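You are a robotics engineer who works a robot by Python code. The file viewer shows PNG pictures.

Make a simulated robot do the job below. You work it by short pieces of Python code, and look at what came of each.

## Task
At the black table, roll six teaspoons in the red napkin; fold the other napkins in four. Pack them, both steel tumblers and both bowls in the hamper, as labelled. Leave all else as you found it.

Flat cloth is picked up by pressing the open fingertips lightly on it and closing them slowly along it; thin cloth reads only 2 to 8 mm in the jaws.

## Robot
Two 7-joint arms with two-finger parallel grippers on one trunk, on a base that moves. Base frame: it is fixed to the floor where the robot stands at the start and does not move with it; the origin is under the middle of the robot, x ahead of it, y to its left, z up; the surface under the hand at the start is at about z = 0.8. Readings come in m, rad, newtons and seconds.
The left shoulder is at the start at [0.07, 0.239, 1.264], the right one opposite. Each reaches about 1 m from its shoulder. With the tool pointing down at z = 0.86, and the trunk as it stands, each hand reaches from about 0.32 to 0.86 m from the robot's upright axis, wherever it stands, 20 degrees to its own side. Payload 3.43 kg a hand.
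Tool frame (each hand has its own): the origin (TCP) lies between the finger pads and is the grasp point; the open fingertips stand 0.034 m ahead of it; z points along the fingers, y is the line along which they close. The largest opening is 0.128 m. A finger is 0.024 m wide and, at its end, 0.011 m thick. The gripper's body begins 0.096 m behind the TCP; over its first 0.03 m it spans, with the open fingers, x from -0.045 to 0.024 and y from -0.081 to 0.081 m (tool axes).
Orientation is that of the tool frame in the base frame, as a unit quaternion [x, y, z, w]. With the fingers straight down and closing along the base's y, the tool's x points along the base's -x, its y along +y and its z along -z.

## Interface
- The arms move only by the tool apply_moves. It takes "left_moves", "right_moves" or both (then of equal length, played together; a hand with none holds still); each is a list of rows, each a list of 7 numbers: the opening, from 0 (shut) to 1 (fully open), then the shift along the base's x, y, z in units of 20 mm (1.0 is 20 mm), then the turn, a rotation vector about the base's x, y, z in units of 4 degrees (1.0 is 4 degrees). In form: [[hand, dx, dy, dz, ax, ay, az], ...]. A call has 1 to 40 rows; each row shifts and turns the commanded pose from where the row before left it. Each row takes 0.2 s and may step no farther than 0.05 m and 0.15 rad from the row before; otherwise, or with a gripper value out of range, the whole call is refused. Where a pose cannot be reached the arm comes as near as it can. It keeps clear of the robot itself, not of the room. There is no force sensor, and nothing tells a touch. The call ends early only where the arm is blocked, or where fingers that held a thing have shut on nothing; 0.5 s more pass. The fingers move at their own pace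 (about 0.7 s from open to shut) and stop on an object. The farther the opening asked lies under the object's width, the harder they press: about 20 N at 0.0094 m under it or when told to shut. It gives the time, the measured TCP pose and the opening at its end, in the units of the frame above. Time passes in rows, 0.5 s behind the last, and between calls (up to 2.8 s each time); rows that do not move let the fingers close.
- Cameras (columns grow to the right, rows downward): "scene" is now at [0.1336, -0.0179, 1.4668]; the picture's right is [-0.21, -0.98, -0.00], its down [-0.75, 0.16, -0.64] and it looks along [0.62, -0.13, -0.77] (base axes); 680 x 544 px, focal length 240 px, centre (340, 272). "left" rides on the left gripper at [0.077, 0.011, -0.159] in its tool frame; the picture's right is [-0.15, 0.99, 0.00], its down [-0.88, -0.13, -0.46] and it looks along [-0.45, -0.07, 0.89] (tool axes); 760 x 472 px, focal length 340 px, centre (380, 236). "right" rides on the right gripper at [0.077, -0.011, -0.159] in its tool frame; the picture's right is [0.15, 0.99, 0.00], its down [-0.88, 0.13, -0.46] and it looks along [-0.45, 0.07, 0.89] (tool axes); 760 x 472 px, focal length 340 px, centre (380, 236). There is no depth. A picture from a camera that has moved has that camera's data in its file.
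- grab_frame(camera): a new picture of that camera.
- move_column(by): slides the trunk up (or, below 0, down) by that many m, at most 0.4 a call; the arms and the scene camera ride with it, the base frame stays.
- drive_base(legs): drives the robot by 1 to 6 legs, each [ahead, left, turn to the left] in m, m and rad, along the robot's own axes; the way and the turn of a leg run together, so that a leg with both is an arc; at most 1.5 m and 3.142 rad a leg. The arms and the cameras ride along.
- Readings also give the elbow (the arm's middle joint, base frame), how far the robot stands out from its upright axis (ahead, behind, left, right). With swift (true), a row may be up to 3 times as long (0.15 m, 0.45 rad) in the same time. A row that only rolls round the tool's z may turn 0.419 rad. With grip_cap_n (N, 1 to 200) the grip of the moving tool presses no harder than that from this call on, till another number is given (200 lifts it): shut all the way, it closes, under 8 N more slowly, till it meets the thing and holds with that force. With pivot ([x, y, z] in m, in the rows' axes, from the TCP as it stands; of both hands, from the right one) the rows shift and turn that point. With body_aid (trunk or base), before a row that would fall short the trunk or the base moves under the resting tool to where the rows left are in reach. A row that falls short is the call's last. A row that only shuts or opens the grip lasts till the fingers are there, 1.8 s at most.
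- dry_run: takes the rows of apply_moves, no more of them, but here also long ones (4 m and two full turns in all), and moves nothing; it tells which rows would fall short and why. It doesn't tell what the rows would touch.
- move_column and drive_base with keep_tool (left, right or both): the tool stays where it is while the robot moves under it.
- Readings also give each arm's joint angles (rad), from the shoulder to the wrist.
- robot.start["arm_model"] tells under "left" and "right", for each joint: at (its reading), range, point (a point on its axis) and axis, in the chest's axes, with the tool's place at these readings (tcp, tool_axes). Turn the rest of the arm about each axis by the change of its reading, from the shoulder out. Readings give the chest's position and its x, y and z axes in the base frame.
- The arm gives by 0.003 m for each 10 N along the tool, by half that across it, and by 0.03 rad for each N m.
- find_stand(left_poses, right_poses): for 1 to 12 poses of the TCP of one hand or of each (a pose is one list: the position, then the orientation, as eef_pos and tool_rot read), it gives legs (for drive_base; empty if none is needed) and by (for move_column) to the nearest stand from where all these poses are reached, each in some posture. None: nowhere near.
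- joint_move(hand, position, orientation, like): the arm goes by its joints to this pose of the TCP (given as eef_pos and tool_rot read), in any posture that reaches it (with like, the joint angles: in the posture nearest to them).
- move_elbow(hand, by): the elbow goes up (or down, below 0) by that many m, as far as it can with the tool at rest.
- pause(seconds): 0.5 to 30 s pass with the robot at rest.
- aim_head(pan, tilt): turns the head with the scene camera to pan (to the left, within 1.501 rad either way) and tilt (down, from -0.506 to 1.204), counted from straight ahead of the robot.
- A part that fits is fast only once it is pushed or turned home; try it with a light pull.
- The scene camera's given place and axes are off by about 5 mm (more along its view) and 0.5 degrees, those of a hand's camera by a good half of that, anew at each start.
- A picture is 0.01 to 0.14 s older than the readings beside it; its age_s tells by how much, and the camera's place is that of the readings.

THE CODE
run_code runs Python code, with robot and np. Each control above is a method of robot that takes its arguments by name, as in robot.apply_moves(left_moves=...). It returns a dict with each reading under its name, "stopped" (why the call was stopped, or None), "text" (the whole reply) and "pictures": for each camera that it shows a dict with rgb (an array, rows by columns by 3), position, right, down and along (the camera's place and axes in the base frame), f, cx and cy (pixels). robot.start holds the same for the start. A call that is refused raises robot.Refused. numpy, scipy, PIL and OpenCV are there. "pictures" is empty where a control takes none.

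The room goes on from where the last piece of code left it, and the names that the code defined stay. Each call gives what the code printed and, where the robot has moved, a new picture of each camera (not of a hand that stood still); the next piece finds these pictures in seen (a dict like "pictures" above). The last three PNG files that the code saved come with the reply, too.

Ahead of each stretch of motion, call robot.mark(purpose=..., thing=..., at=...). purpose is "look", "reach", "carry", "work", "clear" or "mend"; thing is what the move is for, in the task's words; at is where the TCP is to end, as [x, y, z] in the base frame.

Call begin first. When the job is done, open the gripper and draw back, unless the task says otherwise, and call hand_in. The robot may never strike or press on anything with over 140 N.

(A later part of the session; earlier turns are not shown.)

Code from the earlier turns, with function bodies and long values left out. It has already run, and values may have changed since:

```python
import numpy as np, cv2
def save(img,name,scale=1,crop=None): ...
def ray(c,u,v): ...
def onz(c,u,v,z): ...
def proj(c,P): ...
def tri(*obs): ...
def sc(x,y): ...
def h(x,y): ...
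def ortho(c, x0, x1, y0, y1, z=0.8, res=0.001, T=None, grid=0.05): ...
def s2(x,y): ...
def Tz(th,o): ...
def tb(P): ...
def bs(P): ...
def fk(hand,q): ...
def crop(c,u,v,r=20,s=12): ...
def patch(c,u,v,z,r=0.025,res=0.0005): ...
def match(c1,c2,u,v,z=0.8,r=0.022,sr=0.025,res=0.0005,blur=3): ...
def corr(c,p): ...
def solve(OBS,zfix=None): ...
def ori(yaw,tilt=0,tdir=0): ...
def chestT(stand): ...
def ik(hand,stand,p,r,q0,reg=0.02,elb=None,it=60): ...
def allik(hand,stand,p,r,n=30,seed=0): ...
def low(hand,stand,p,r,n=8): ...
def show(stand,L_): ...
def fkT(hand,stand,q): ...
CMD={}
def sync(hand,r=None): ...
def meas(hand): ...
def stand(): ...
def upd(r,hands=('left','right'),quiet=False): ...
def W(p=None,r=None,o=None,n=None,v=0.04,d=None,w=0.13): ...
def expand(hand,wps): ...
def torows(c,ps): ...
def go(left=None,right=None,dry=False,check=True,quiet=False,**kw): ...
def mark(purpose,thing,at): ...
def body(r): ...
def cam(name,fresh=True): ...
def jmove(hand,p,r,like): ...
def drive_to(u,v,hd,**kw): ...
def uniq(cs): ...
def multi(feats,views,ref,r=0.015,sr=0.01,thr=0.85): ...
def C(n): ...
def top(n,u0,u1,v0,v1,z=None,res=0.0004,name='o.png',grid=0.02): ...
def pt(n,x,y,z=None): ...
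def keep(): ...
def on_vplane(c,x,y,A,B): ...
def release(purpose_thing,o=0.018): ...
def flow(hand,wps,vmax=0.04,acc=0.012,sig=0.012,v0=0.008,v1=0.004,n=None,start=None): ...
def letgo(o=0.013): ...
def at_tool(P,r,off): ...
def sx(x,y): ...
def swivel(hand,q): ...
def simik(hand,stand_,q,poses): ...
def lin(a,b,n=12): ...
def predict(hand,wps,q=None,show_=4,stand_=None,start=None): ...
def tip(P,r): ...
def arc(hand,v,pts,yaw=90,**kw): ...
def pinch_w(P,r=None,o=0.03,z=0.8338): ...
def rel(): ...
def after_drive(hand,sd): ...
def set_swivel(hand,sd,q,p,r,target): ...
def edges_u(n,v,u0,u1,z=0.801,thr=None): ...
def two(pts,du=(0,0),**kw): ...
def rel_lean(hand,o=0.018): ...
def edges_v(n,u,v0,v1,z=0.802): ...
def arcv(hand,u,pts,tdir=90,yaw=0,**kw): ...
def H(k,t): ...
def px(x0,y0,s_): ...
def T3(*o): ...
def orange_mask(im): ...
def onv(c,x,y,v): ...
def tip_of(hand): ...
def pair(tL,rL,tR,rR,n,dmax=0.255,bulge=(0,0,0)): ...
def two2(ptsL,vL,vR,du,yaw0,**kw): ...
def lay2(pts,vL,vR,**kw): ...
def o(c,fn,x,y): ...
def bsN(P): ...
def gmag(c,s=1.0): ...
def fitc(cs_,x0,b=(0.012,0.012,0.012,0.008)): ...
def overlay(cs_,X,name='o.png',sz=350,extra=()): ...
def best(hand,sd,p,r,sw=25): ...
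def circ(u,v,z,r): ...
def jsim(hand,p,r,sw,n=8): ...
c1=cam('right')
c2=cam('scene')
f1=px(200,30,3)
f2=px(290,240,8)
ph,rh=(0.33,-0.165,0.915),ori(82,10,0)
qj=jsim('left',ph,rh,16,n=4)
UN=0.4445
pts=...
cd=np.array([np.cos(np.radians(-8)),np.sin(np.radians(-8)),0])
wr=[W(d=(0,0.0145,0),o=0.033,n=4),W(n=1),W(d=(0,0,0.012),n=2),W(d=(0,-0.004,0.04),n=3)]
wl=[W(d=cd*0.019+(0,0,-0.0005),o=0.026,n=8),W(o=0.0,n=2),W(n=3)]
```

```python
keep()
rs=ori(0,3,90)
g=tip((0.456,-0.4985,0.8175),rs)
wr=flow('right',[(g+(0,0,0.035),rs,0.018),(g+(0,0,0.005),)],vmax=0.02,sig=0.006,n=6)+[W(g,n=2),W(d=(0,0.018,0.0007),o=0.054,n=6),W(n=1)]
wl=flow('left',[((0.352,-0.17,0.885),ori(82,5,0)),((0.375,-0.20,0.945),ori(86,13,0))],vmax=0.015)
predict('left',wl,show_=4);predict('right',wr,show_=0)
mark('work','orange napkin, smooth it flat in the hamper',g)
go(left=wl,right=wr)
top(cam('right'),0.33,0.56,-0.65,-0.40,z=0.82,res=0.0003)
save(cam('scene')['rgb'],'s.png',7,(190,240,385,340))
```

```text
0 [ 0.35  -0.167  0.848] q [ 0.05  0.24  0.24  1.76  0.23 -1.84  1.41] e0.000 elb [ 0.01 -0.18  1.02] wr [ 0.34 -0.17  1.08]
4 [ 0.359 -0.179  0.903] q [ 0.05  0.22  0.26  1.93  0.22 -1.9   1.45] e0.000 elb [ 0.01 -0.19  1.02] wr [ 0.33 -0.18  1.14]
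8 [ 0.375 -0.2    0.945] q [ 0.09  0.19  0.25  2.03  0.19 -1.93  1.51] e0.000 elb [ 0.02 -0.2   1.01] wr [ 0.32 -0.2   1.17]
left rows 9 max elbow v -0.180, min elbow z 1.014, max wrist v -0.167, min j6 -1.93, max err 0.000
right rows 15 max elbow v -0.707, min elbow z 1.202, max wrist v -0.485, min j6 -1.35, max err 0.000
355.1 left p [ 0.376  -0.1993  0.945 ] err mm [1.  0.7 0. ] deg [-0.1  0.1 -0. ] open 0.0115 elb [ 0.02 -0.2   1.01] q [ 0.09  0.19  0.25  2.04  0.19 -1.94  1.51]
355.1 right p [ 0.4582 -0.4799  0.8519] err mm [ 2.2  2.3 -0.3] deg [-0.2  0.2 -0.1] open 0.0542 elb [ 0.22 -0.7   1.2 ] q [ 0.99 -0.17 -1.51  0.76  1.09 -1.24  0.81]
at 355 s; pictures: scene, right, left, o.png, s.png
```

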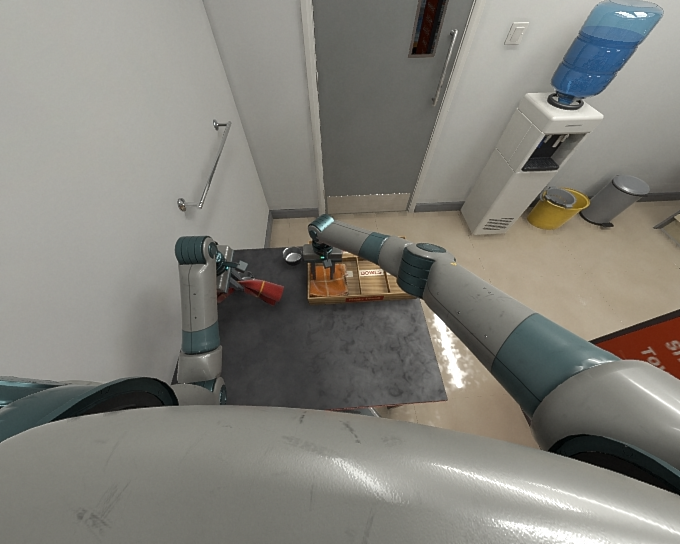

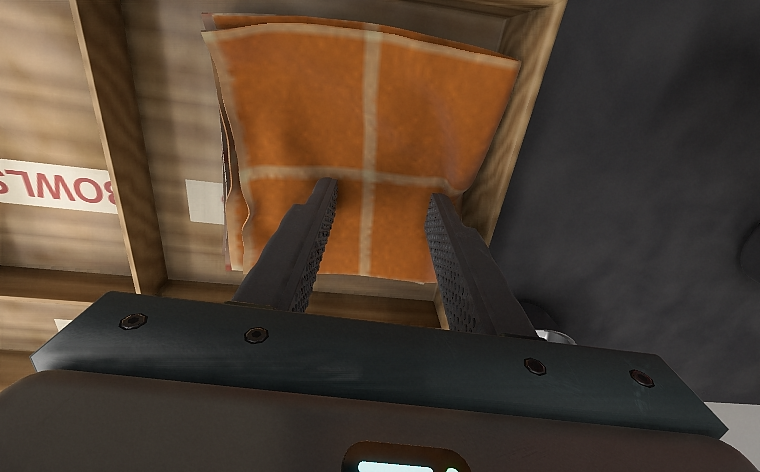

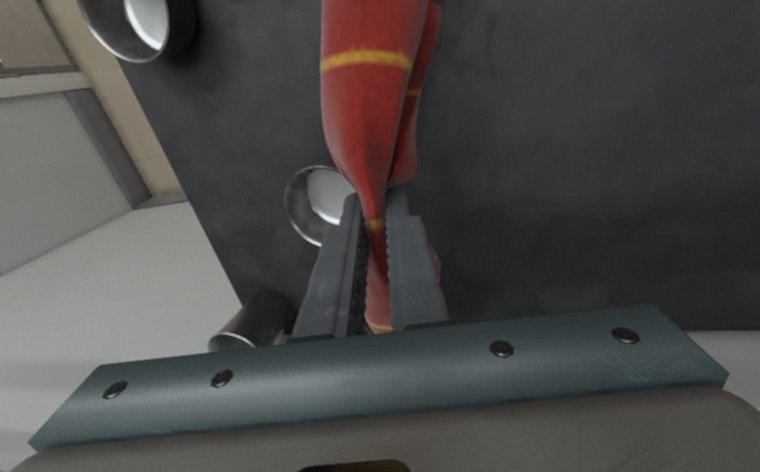

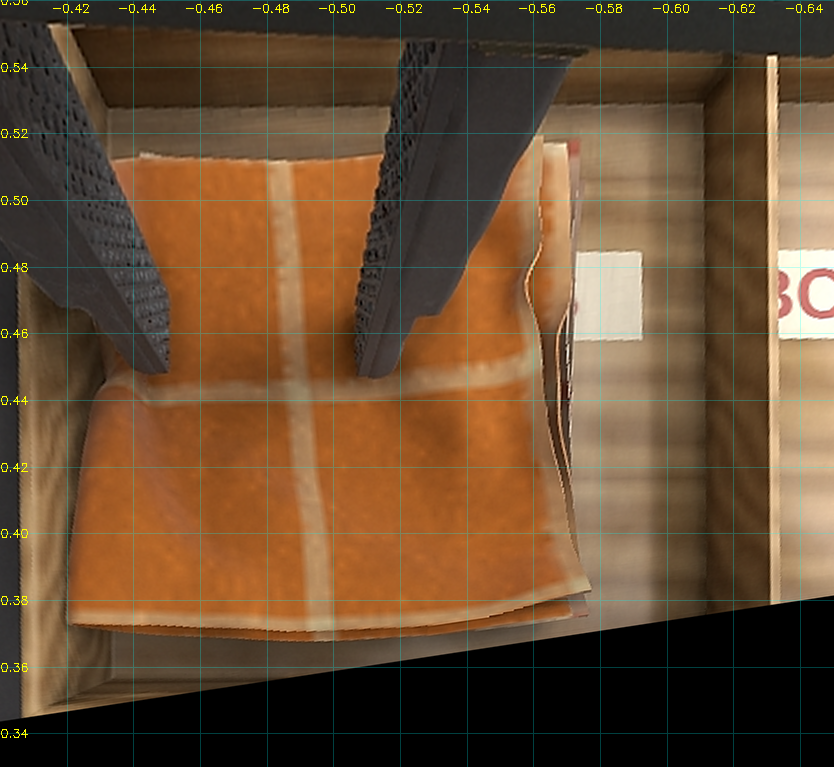

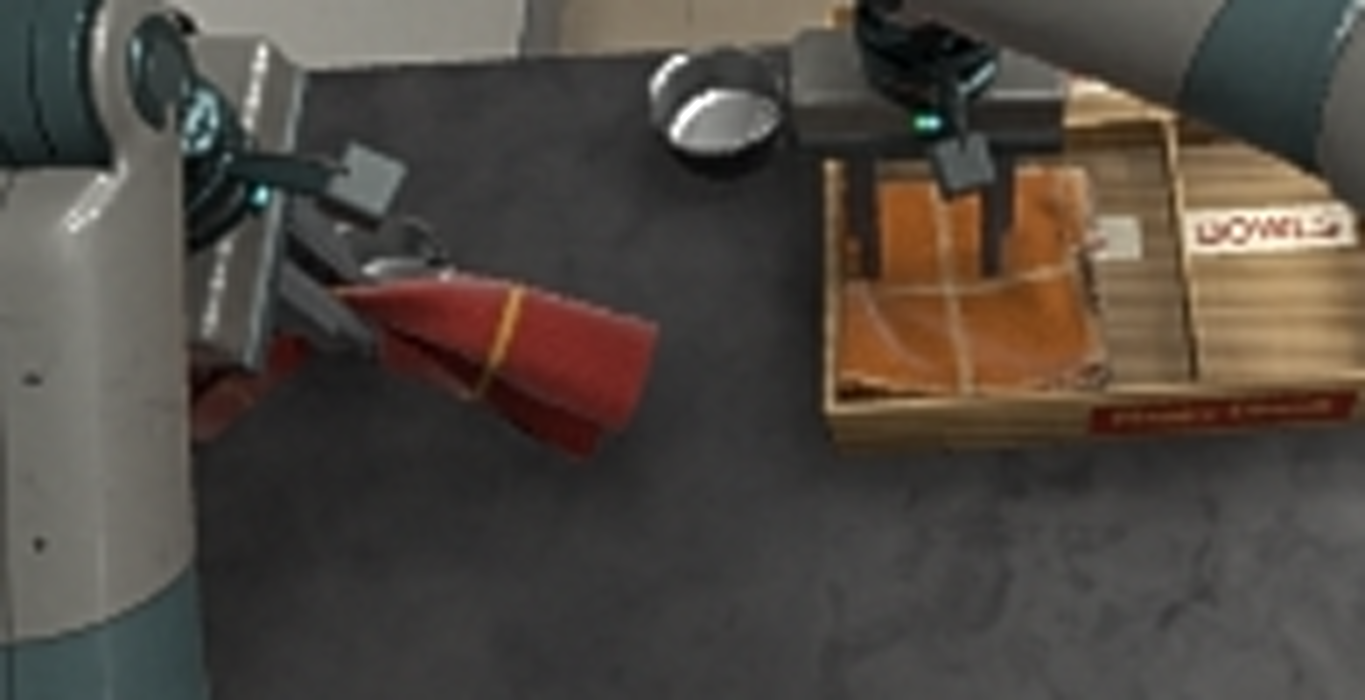

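```python
keep()
wr=[W(d=(0,-0.003,-0.001),n=1),W(d=(0,-0.019,0),n=4),W(n=1)]
st=dict(CMD['right'],p=CMD['right']['p']+(0,-0.022,-0.001))
wr+=flow('right',[(st['p']+(0,0,0.05),),((0.44,-0.53,0.95),ori(0))],start=st,vmax=0.025)
mark('work','both napkins, centre them in NAPKINS',st['p'])
go(right=wr)
top(cam('right'),0.33,0.56,-0.65,-0.40,z=0.825,res=0.0003)
save(cam('scene')['rgb'],'s.png',7,(190,240,385,340))
```

```text
358.2 right p [ 0.442  -0.5277  0.9494] err mm [ 2.   2.3 -0.6] deg [ 0.2 -0.2 -0.2] open 0.0546 elb [ 0.24 -0.8   1.24] q [ 1.12  0.03 -1.52  1.22  1.13 -1.44  1.03]
at 358 s; pictures: scene, right, o.png, s.png
```

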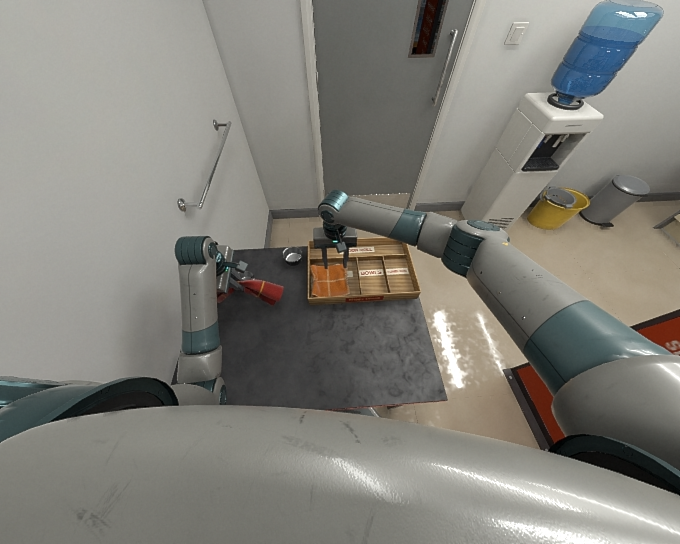

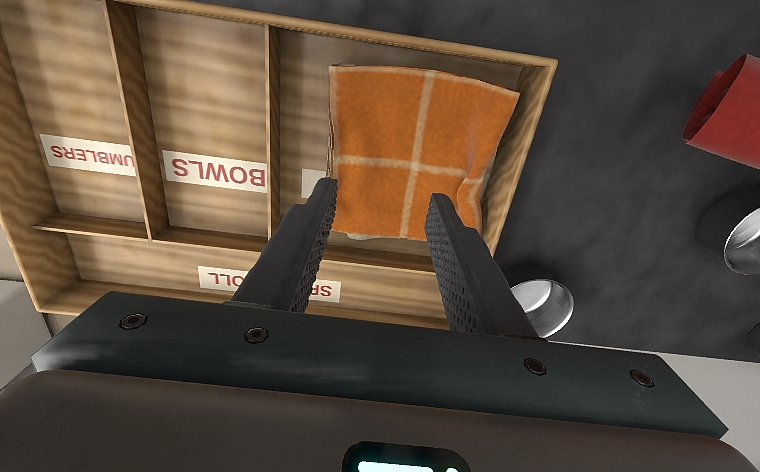

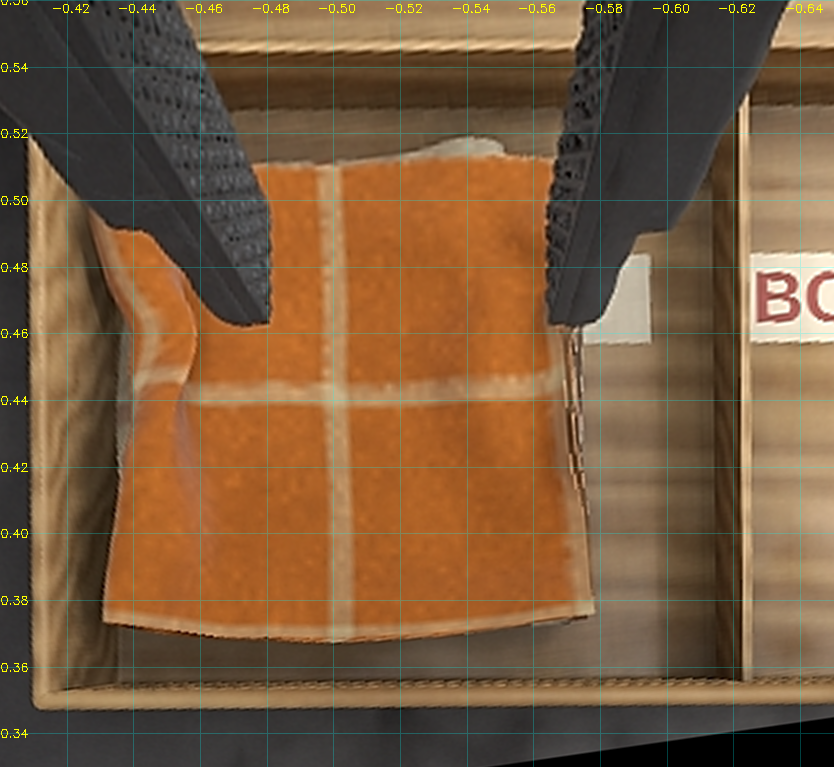

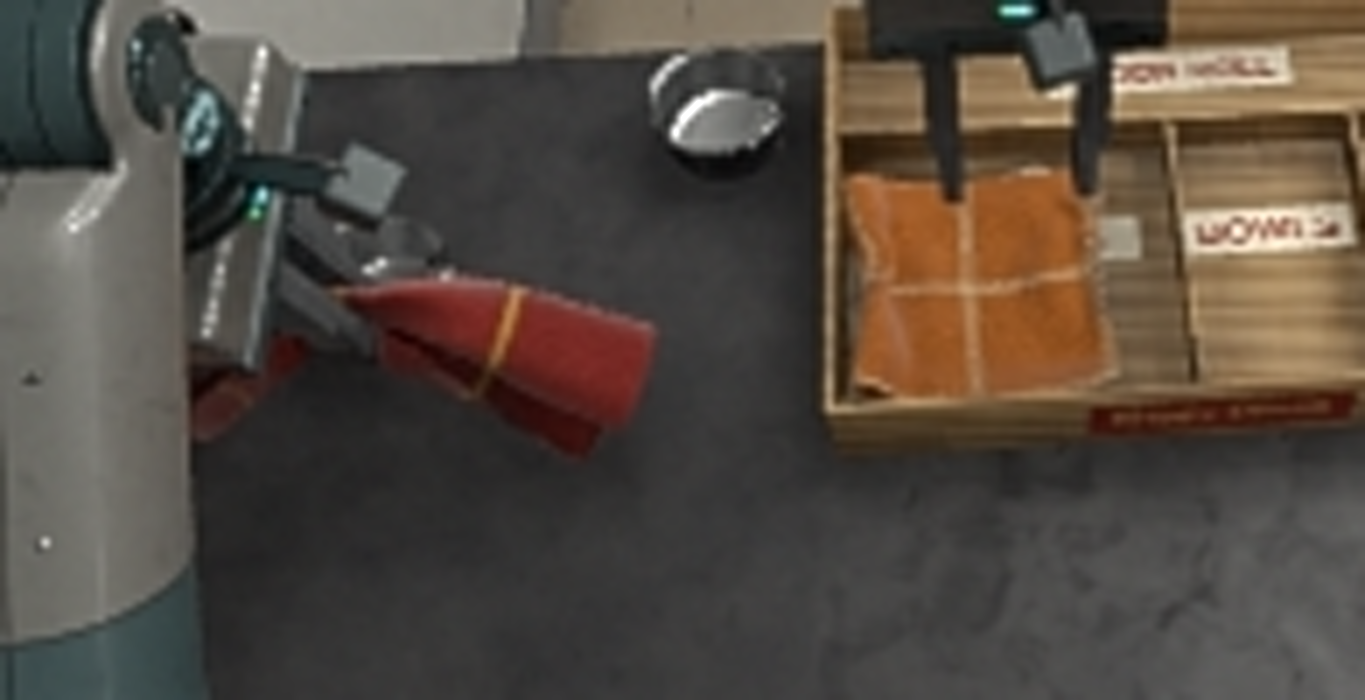

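```python
keep()
c1=cam('right');c2=cam('scene');f2=px(190,240,7)
save(c1['rgb'],'r.png',7,(660,35,760,185))
print('far',T3((c1,683,137),(c2,*f2(657,325))))
print('near',T3((c1,748,55),(c2,*f2(620,428))))
print('flap',T3((c1,717,72),(c2,*f2(585,460))))
c3=cam('left');f3=px(0,0,1)
print('stripe far',T3((c3,321,67),(c2,*f2(521,287))),'stripe near',T3((c3,411,62),(c2,*f2(495,362))),'stripe flap',T3((c3,421,92),(c2,*f2(475,397))))
print(tip_of('left'))
```

```text
far (array([ 0.3833, -0.3452,  0.8918]), [0.0019, 0.0019])
near (array([ 0.3333, -0.3279,  0.8835]), [0.0001, 0.0001])
flap (array([ 0.3396, -0.3   ,  0.8375]), [0.0002, 0.0002])
stripe far (array([ 0.397 , -0.2807,  0.9133]), [0.001, 0.001]) stripe near (array([ 0.3509, -0.2744,  0.9212]), [0.0021, 0.0021]) stripe flap (array([ 0.3519, -0.2567,  0.8876]), [0.0006, 0.0006])
[ 0.3826 -0.2     0.9119]
at 358 s; pictures: r.png
```

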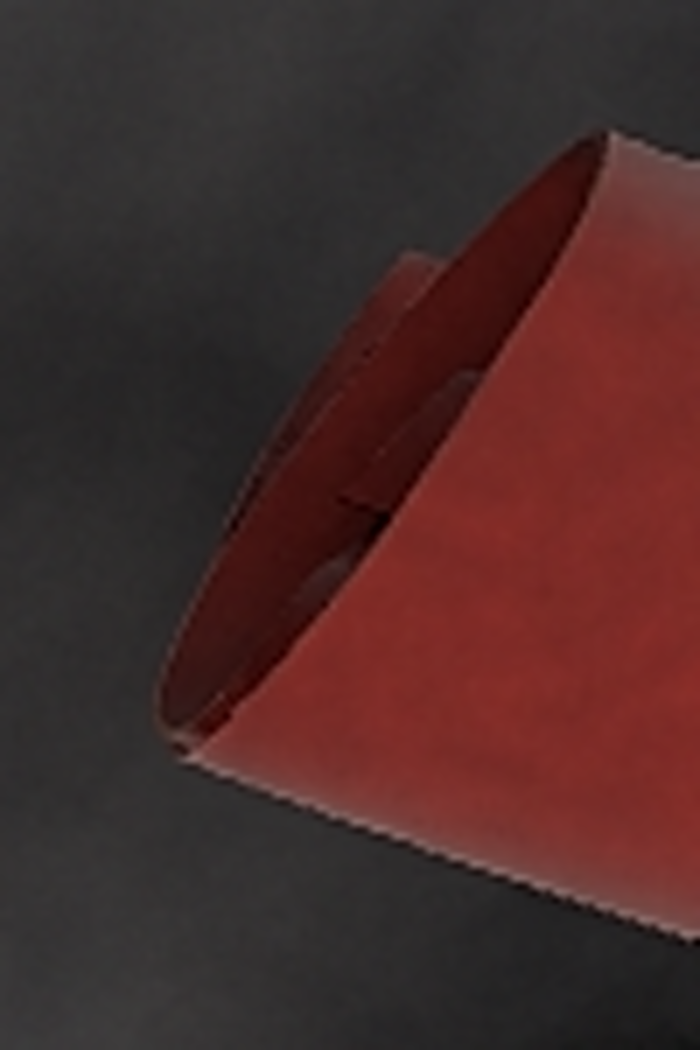

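```python
VR=-0.598
rl=ori(90,16,0)
wl=flow('left',[((0.44,-0.33,0.985),rl),(tip((0.53,-0.55,0.955),rl),),(tip((0.572,VR,0.93),rl),),(tip((0.585,VR,0.895),rl),)],vmax=0.03,sig=0.015)
wr=flow('right',[((0.36,-0.72,0.99),ori(15,15,30),0.09),((0.20,-0.93,1.0),ori(40,42,40),0.126)],vmax=0.045)
q,st=predict('left',wl,show_=4);predict('right',wr,show_=4)
predict('left',[W(tip((0.591,VR,0.8135),rl),n=3)],q=q,start=st,show_=1)
go(left=wl,right=wr,dry=True)
```

```text
0 [ 0.381 -0.212  0.949] q [ 0.1   0.18  0.23  2.03  0.17 -1.94  1.53] e0.000 elb [ 0.03 -0.21  1.02] wr [ 0.33 -0.21  1.18]
4 [ 0.43  -0.309  0.979] q [ 0.25  0.05  0.07  1.97  0.01 -1.96  1.66] e0.000 elb [ 0.08 -0.28  1.02] wr [ 0.37 -0.31  1.21]
8 [ 0.472 -0.418  0.986] q [ 0.38 -0.08 -0.07  1.79 -0.13 -1.91  1.78] e0.000 elb [ 0.12 -0.35  1.05] wr [ 0.41 -0.42  1.21]
12 [ 0.513 -0.528  0.987] q [ 0.52 -0.21 -0.16  1.51 -0.22 -1.8   1.9 ] e0.000 elb [ 0.16 -0.41  1.08] wr [ 0.45 -0.53  1.21]
16 [ 0.568 -0.597  0.947] q [ 0.69 -0.28 -0.16  1.05 -0.23 -1.53  2.01] e0.000 elb [ 0.2  -0.45  1.14] wr [ 0.5  -0.6   1.17]
18 [ 0.576 -0.598  0.928] q [ 0.71 -0.27 -0.15  0.96 -0.23 -1.46  2.02] e0.000 elb [ 0.21 -0.45  1.14] wr [ 0.51 -0.6   1.15]
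left rows 19 max elbow v -0.210, min elbow z 1.015, max wrist v -0.212, min j6 -1.96, max err 0.000
0 [ 0.435 -0.542  0.953] q [ 1.11  0.07 -1.52  1.27  1.12 -1.44  1.02] e0.000 elb [ 0.24 -0.82  1.24] wr [ 0.43 -0.54  1.19]
4 [ 0.379 -0.674  0.98 ] q [ 1.1   0.51 -1.54  1.8   1.01 -1.32  0.96] e0.000 elb [ 0.17 -0.99  1.26] wr [ 0.34 -0.7   1.21]
8 [ 0.286 -0.817  0.995] q [ 0.99  1.05 -1.56  2.16  0.82 -0.9   0.64] e0.000 elb [-0.   -1.13  1.3 ] wr [ 0.2  -0.88  1.2 ]
12 [ 0.213 -0.913  0.999] q [ 0.94  1.4  -1.69  2.14  0.95 -0.34  0.12] e0.000 elb [-0.13 -1.17  1.37] wr [ 0.1  -1.01  1.18]
14 [ 0.2  -0.93  1.  ] q [ 0.97  1.45 -1.76  2.11  1.14 -0.24 -0.12] e0.000 elb [-0.15 -1.17  1.38] wr [ 0.08 -1.03  1.18]
right rows 15 max elbow v -0.815, min elbow z 1.243, max wrist v -0.544, min j6 -1.44, max err 0.000
0 [ 0.578 -0.598  0.901] q [ 0.72 -0.27 -0.15  0.87 -0.23 -1.37  2.04] e0.000 elb [ 0.21 -0.45  1.14] wr [ 0.51 -0.6   1.13]
1 [ 0.58  -0.598  0.873] q [ 0.73 -0.26 -0.15  0.76 -0.22 -1.28  2.06] e0.000 elb [ 0.22 -0.44  1.15] wr [ 0.51 -0.6   1.1 ]
2 [ 0.582 -0.598  0.846] q [ 0.77 -0.26 -0.14  0.61 -0.22 -1.17  2.09] e0.000 elb [ 0.23 -0.45  1.16] wr [ 0.52 -0.6   1.07]
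left rows 3 max elbow v -0.445, min elbow z 1.142, max wrist v -0.598, min j6 -1.37, max err 0.000
dry ok 19
at 358 s; pictures: scene
```

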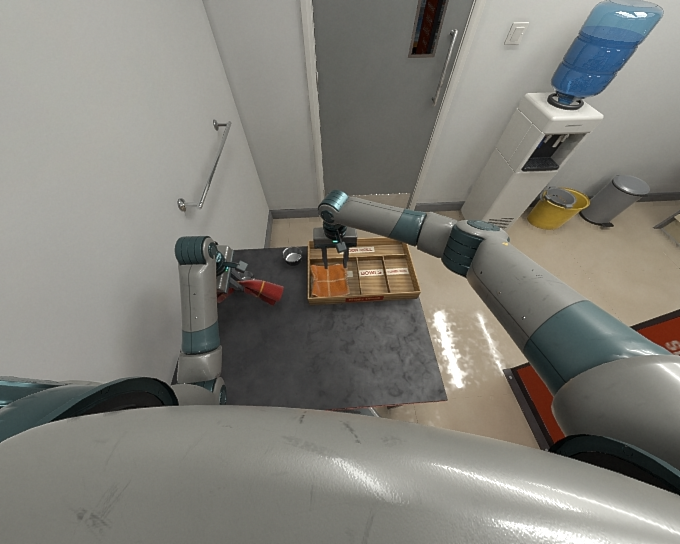

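```python
wl=flow('left',[((0.41,-0.265,0.983),ori(90,19,0)),(tip((0.53,-0.55,0.955),rl),rl),(tip((0.572,VR,0.93),rl),),(tip((0.585,VR,0.895),rl),)],vmax=0.03,sig=0.015)
wr=flow('right',[((0.36,-0.72,0.99),ori(12,12,30),0.09),((0.19,-0.92,1.0),ori(35,33,35),0.126)],vmax=0.045)
predict('left',wl,show_=0);predict('right',wr,show_=0)
mark('carry','spoon roll',tip((0.591,VR,0.8135),rl))
go(left=wl,right=wr)
save(cam('scene')['rgb'],'s.png',9,(285,215,435,310))
top(cam('left'),0.48,0.66,-0.84,-0.40,z=0.86,res=0.0004)
```

```text
left rows 19 max elbow v -0.210, min elbow z 1.015, max wrist v -0.211, min j6 -1.93, max err 0.000
right rows 15 max elbow v -0.814, min elbow z 1.243, max wrist v -0.543, min j6 -1.44, max err 0.000
363.2 left p [ 0.5765 -0.597   0.9281] err mm [0.9 1.  0.4] deg [ 0.  -0.1 -0.1] open 0.0115 elb [ 0.21 -0.44  1.14] q [ 0.71 -0.25 -0.19  0.99 -0.18 -1.48  2.04]
363.2 right p [ 0.1919 -0.9186  0.9996] err mm [ 1.9  1.4 -0.4] deg [-0. -0.  0.] open 0.1262 elb [-0.14 -1.17  1.37] q [ 0.91  1.42 -1.62  2.23  0.83 -0.53  0.3 ]
at 363 s; pictures: scene, right, left, s.png, o.png
```

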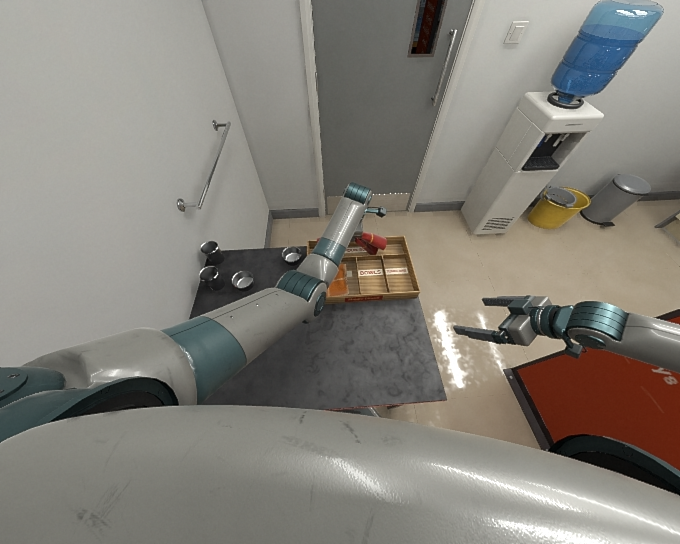

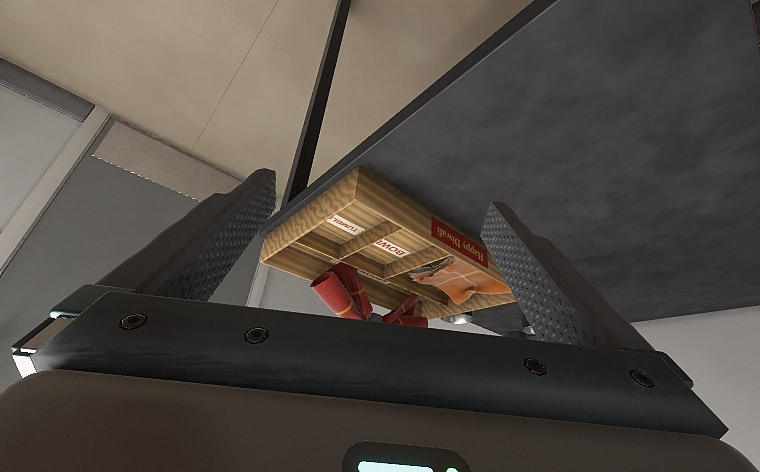

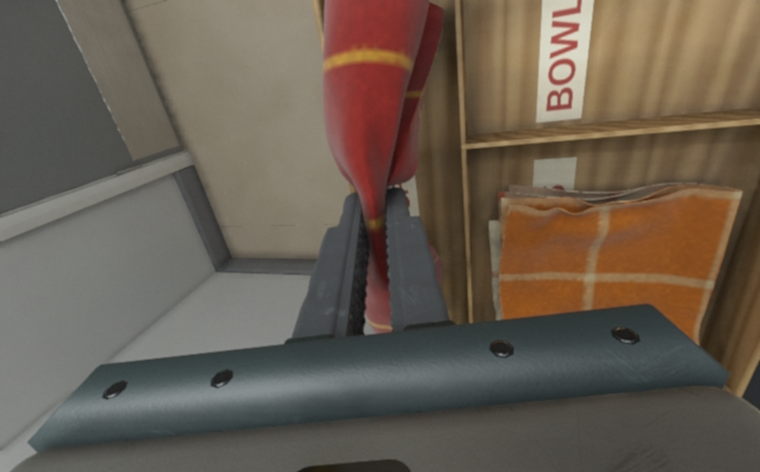

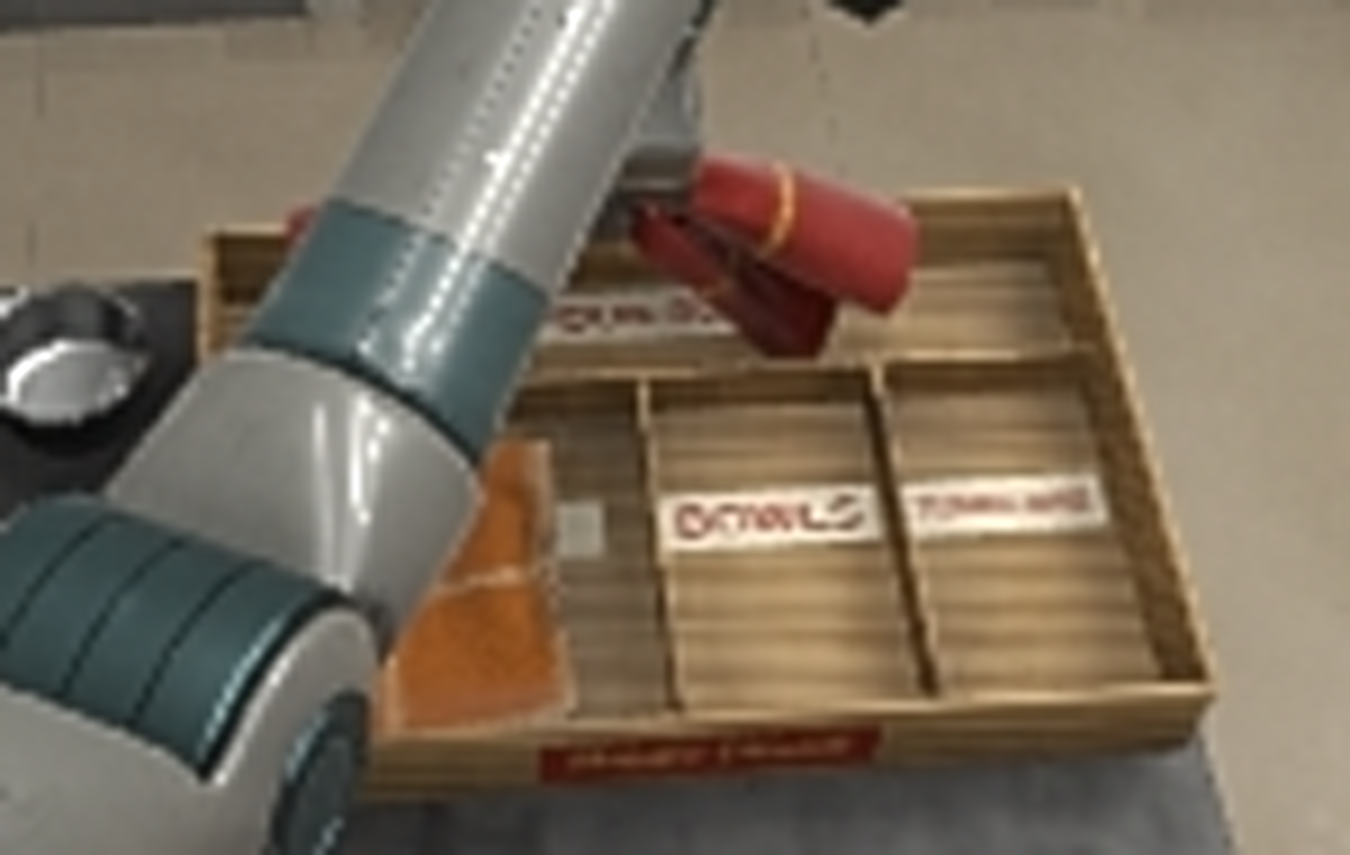

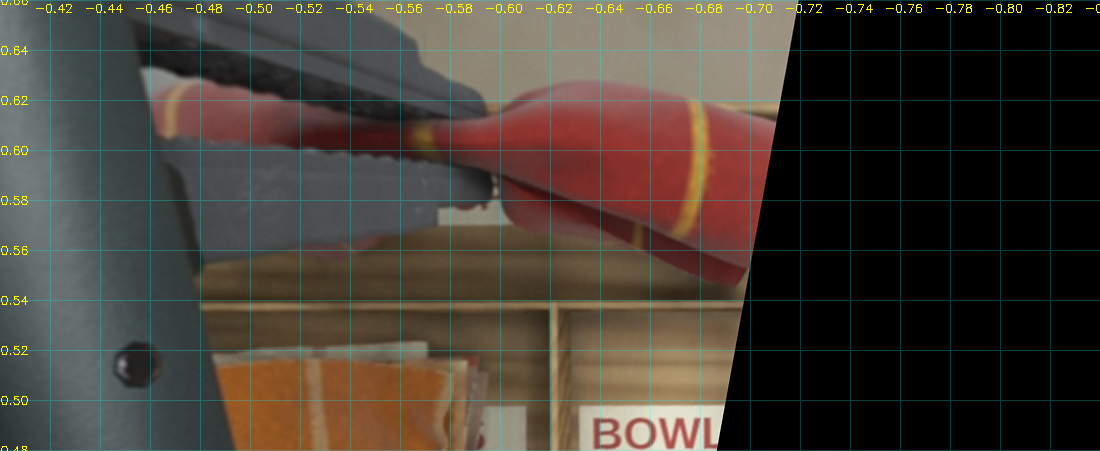

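```python
keep()
save(cam('right')['rgb'],'a.png',5,(280,220,540,335))
go(left=flow('left',[(tip((0.588,VR,0.86),rl),),(tip((0.590,VR,0.8135),rl),)],vmax=0.012))
save(cam('right')['rgb'],'b.png',5,(280,200,540,335))
save(cam('scene')['rgb'],'s.png',9,(285,215,435,310))
```

```text
365.5 left p [ 0.5815 -0.5971  0.8468] err mm [0.8 0.9 0.6] deg [ 0.1  0.1 -0.1] open 0.0115 elb [ 0.22 -0.44  1.15] q [ 0.75 -0.25 -0.18  0.66 -0.19 -1.2   2.08]
at 366 s; pictures: scene, left, a.png, b.png, s.png
```

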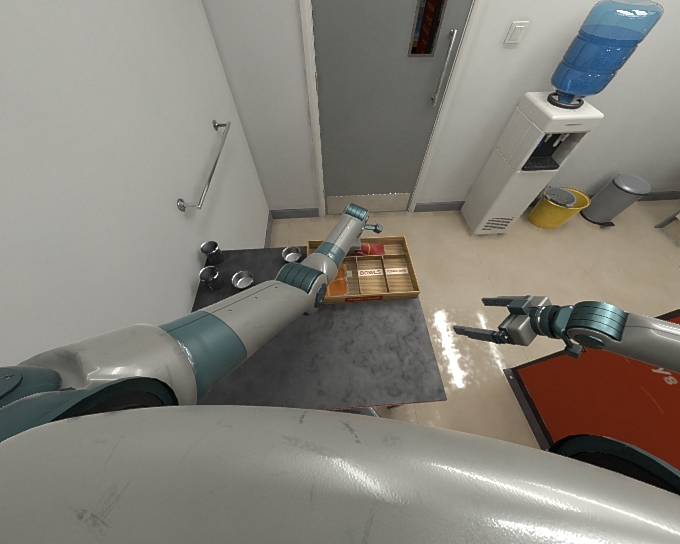

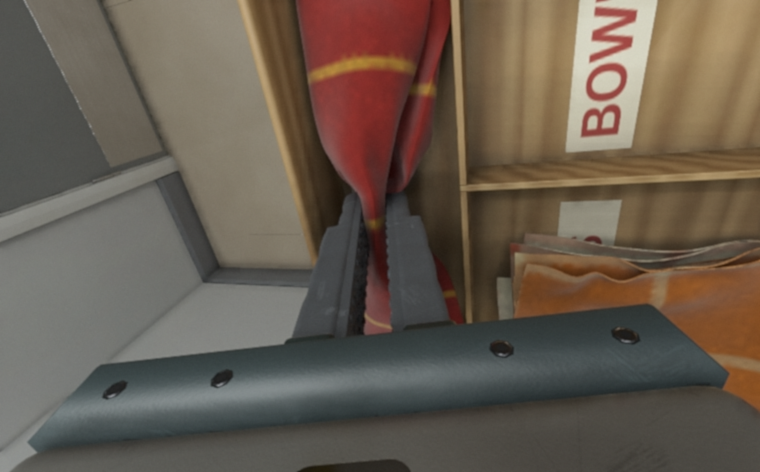

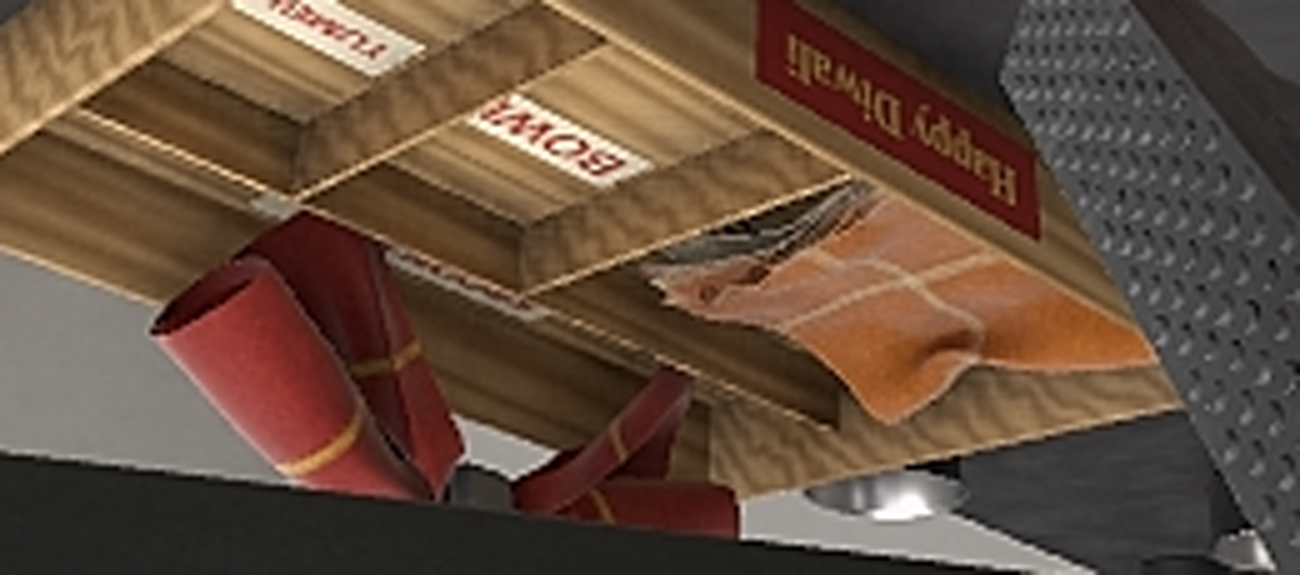

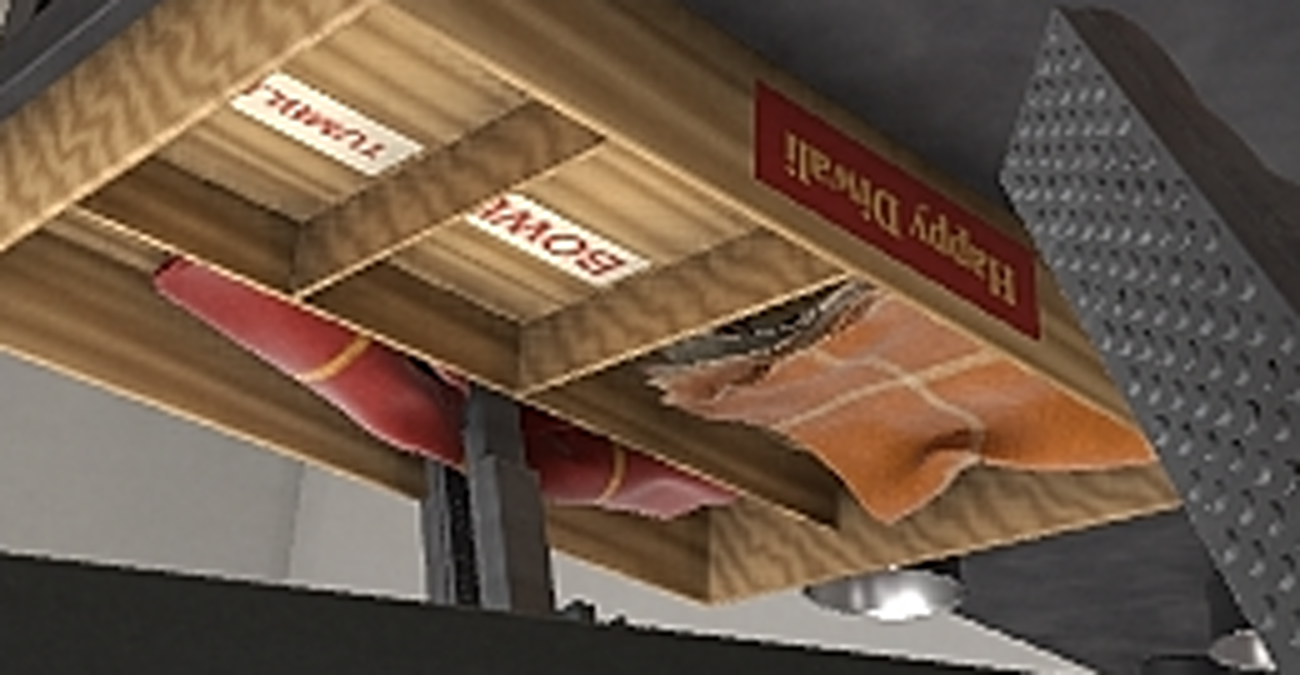

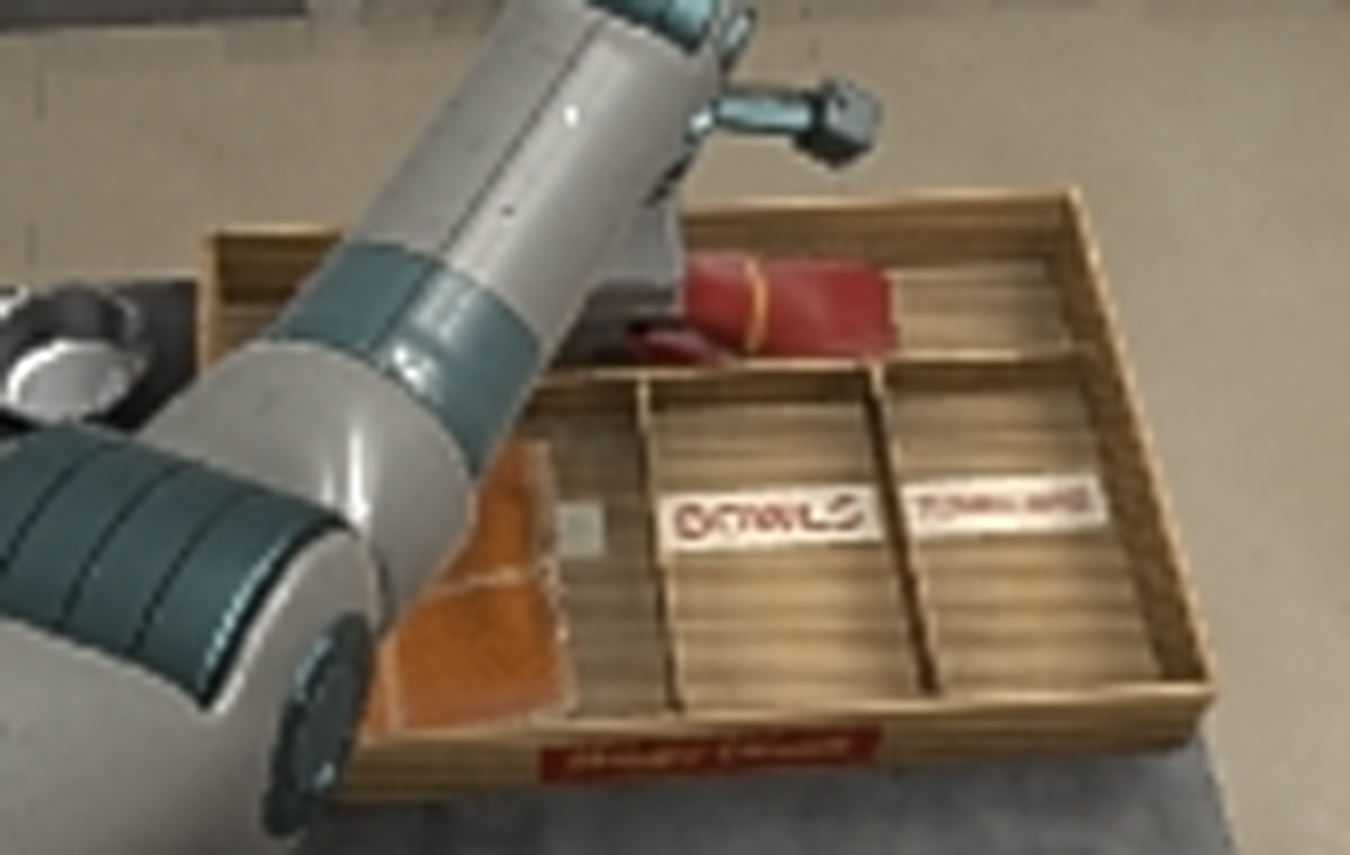

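```python
keep()
za=rl.apply([0,0,1])
wl=[W(d=(-0.005,0,0.003),o=0.033,n=4),W(n=2)]
st=dict(CMD['left'],p=CMD['left']['p']+(-0.005,0,0.003),o=0.033)
w1=wl+flow('left',[(st['p']-0.035*za,None,0.035),(st['p']-0.075*za+(0,0,0.01),None,0.06),((0.54,-0.58,0.975),None,0.085)],start=st,vmax=0.02)
q,s1=predict('left',w1,show_=0)
def grasp_pose(c,r,dz=0.014): return at_tool(c,r,(0,0,dz))
rT=ori(70,24,70);gT1=grasp_pose((0.464,-0.064,0.881),rT);zT=rT.apply([0,0,1])
w2=flow('left',[((0.47,-0.30,0.985),ori(78,22,45),0.09),(gT1-0.075*zT,rT)],start=s1)
q,s2=predict('left',w2,q=q,start=s1,show_=3)
q,s3=predict('left',[W(gT1,n=3)],q=q,start=s2,show_=3)
rD=ori(-20,24,-20);gD=grasp_pose((0.492,-0.774,0.888),rD)
w3=flow('left',[(gT1+(0,-0.01,0.06),),((0.45,-0.3,1.0),ori(45,24,45)),(gD+(0,0.03,0.10),rD),(gD+(0,0,0.06),),(gD,)],start=s3)
q,s4=predict('left',w3,q=q,start=s3,show_=3)
gT2=grasp_pose((0.588,-0.04,0.881),rT)
w4=flow('left',[(gD+(-0.02,0.01,0.07),),((0.49,-0.35,1.0),ori(45,24,45)),(gT2-0.075*zT,rT),(gT2,)],start=s4)
q,s5=predict('left',w4,q=q,start=s4,show_=4)
```

```text
left rows 14 max elbow v -0.435, min elbow z 1.111, max wrist v -0.580, min j6 -1.68, max err 0.000
0 [ 0.537 -0.567  0.975] q [ 0.6  -0.23 -0.2   1.32 -0.21 -1.71  1.97] e0.000 elb [ 0.18 -0.43  1.11] wr [ 0.47 -0.57  1.2 ]
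3 [ 0.512 -0.47   0.979] q [ 0.51 -0.1  -0.21  1.54 -0.2  -1.85  1.83] e0.000 elb [ 0.16 -0.37  1.07] wr [ 0.45 -0.49  1.2 ]
6 [ 0.484 -0.356  0.983] q [ 0.41  0.07 -0.19  1.75 -0.16 -1.96  1.67] e0.000 elb [ 0.14 -0.29  1.05] wr [ 0.42 -0.41  1.2 ]
9 [ 0.465 -0.241  0.978] q [ 0.34  0.25 -0.13  1.82 -0.08 -1.98  1.52] e0.000 elb [ 0.13 -0.21  1.05] wr [ 0.41 -0.31  1.2 ]
12 [ 0.455 -0.14   0.967] q [ 0.29  0.4  -0.05  1.78  0.01 -1.95  1.39] e0.000 elb [ 0.11 -0.14  1.06] wr [ 0.42 -0.22  1.18]
15 [ 0.452 -0.098  0.962] q [ 0.27  0.46 -0.02  1.74  0.05 -1.92  1.33] e0.000 elb [ 0.11 -0.11  1.07] wr [ 0.42 -0.19  1.18]
left rows 16 max elbow v -0.114, min elbow z 1.046, max wrist v -0.188, min j6 -1.98, max err 0.000
0 [ 0.455 -0.088  0.939] q [ 0.26  0.46 -0.02  1.68  0.05 -1.85  1.33] e0.000 elb [ 0.1  -0.11  1.07] wr [ 0.42 -0.18  1.15]
2 [ 0.462 -0.069  0.894] q [ 0.24  0.46 -0.02  1.55  0.04 -1.71  1.33] e0.000 elb [ 0.1  -0.11  1.06] wr [ 0.43 -0.16  1.11]
left rows 3 max elbow v -0.113, min elbow z 1.064, max wrist v -0.160, min j6 -1.85, max err 0.000
0 [ 0.462 -0.072  0.907] q [ 0.25  0.47 -0.02  1.58  0.05 -1.74  1.33] e0.000 elb [ 0.1  -0.11  1.07] wr [ 0.43 -0.16  1.12]
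3 [ 0.461 -0.108  0.96 ] q [ 0.28  0.46 -0.05  1.73  0.06 -1.9   1.3 ] e0.000 elb [ 0.11 -0.12  1.07] wr [ 0.42 -0.2   1.18]
6 [ 0.454 -0.221  0.984] q [ 0.32  0.37 -0.22  1.87  0.03 -1.99  1.26] e0.000 elb [ 0.12 -0.16  1.06] wr [ 0.4 -0.3  1.2]
9 [ 0.453 -0.338  1.   ] q [ 0.51  0.45 -0.63  1.9   0.25 -2.    1.46] e0.000 elb [ 0.18 -0.15  1.1 ] wr [ 0.38 -0.4   1.22]
12 [ 0.463 -0.456  1.   ] q [ 0.61  0.31 -0.79  1.81  0.24 -1.92  1.32] e0.000 elb [ 0.21 -0.22  1.1 ] wr [ 0.37 -0.49  1.22]
15 [ 0.473 -0.574  1.   ] q [ 0.71  0.16 -0.92  1.64  0.28 -1.79  1.15] e0.000 elb [ 0.24 -0.29  1.12] wr [ 0.38 -0.58  1.22]
18 [ 0.482 -0.691  1.001] q [ 0.82 -0.01 -1.    1.39  0.34 -1.6   0.95] e0.000 elb [ 0.25 -0.37  1.15] wr [ 0.39 -0.67  1.22]
21 [ 0.487 -0.764  0.97 ] q [ 0.86 -0.16 -1.05  1.1   0.35 -1.41  0.83] e0.000 elb [ 0.25 -0.43  1.17] wr [ 0.4  -0.73  1.19]
24 [ 0.487 -0.772  0.908] q [ 0.83 -0.21 -1.08  0.91  0.32 -1.24  0.82] e0.000 elb [ 0.23 -0.45  1.16] wr [ 0.4  -0.74  1.12]
25 [ 0.487 -0.772  0.901] q [ 0.82 -0.21 -1.08  0.89  0.32 -1.22  0.82] e0.000 elb [ 0.23 -0.45  1.16] wr [ 0.4  -0.74  1.12]
left rows 26 max elbow v -0.109, min elbow z 1.059, max wrist v -0.162, min j6 -2.01, max err 0.000
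0 [ 0.483 -0.77   0.914] q [ 0.82 -0.19 -1.08  0.95  0.32 -1.27  0.83] e0.000 elb [ 0.23 -0.44  1.16] wr [ 0.39 -0.74  1.13]
4 [ 0.469 -0.722  0.974] q [ 0.8  -0.07 -1.04  1.3   0.31 -1.54  0.95] e0.000 elb [ 0.24 -0.39  1.15] wr [ 0.38 -0.7   1.19]
8 [ 0.478 -0.568  0.985] q [ 0.7   0.14 -0.91  1.59  0.24 -1.78  1.23] e0.000 elb [ 0.23 -0.29  1.11] wr [ 0.38 -0.59  1.2 ]
12 [ 0.486 -0.414  0.995] q [ 0.61  0.32 -0.73  1.73  0.22 -1.94  1.43] e0.000 elb [ 0.22 -0.21  1.11] wr [ 0.41 -0.47  1.21]
16 [ 0.517 -0.264  0.988] q [ 0.56  0.48 -0.54  1.66  0.26 -1.91  1.5 ] e0.000 elb [ 0.2  -0.14  1.12] wr [ 0.46 -0.34  1.2 ]
20 [ 0.562 -0.119  0.969] q [ 0.59  0.59 -0.42  1.38  0.29 -1.74  1.48] e0.000 elb [ 0.21 -0.09  1.14] wr [ 0.52 -0.21  1.18]
24 [ 0.583 -0.053  0.913] q [ 0.63  0.59 -0.4   1.07  0.28 -1.51  1.43] e0.000 elb [ 0.22 -0.1   1.15] wr [ 0.55 -0.14  1.13]
26 [ 0.586 -0.045  0.894] q [ 0.64  0.57 -0.41  0.99  0.28 -1.45  1.42] e0.000 elb [ 0.22 -0.1   1.15] wr [ 0.55 -0.14  1.11]
left rows 27 max elbow v -0.089, min elbow z 1.105, max wrist v -0.136, min j6 -1.97, max err 0.000
at 366 s; pictures: none, as the robot has not moved
```

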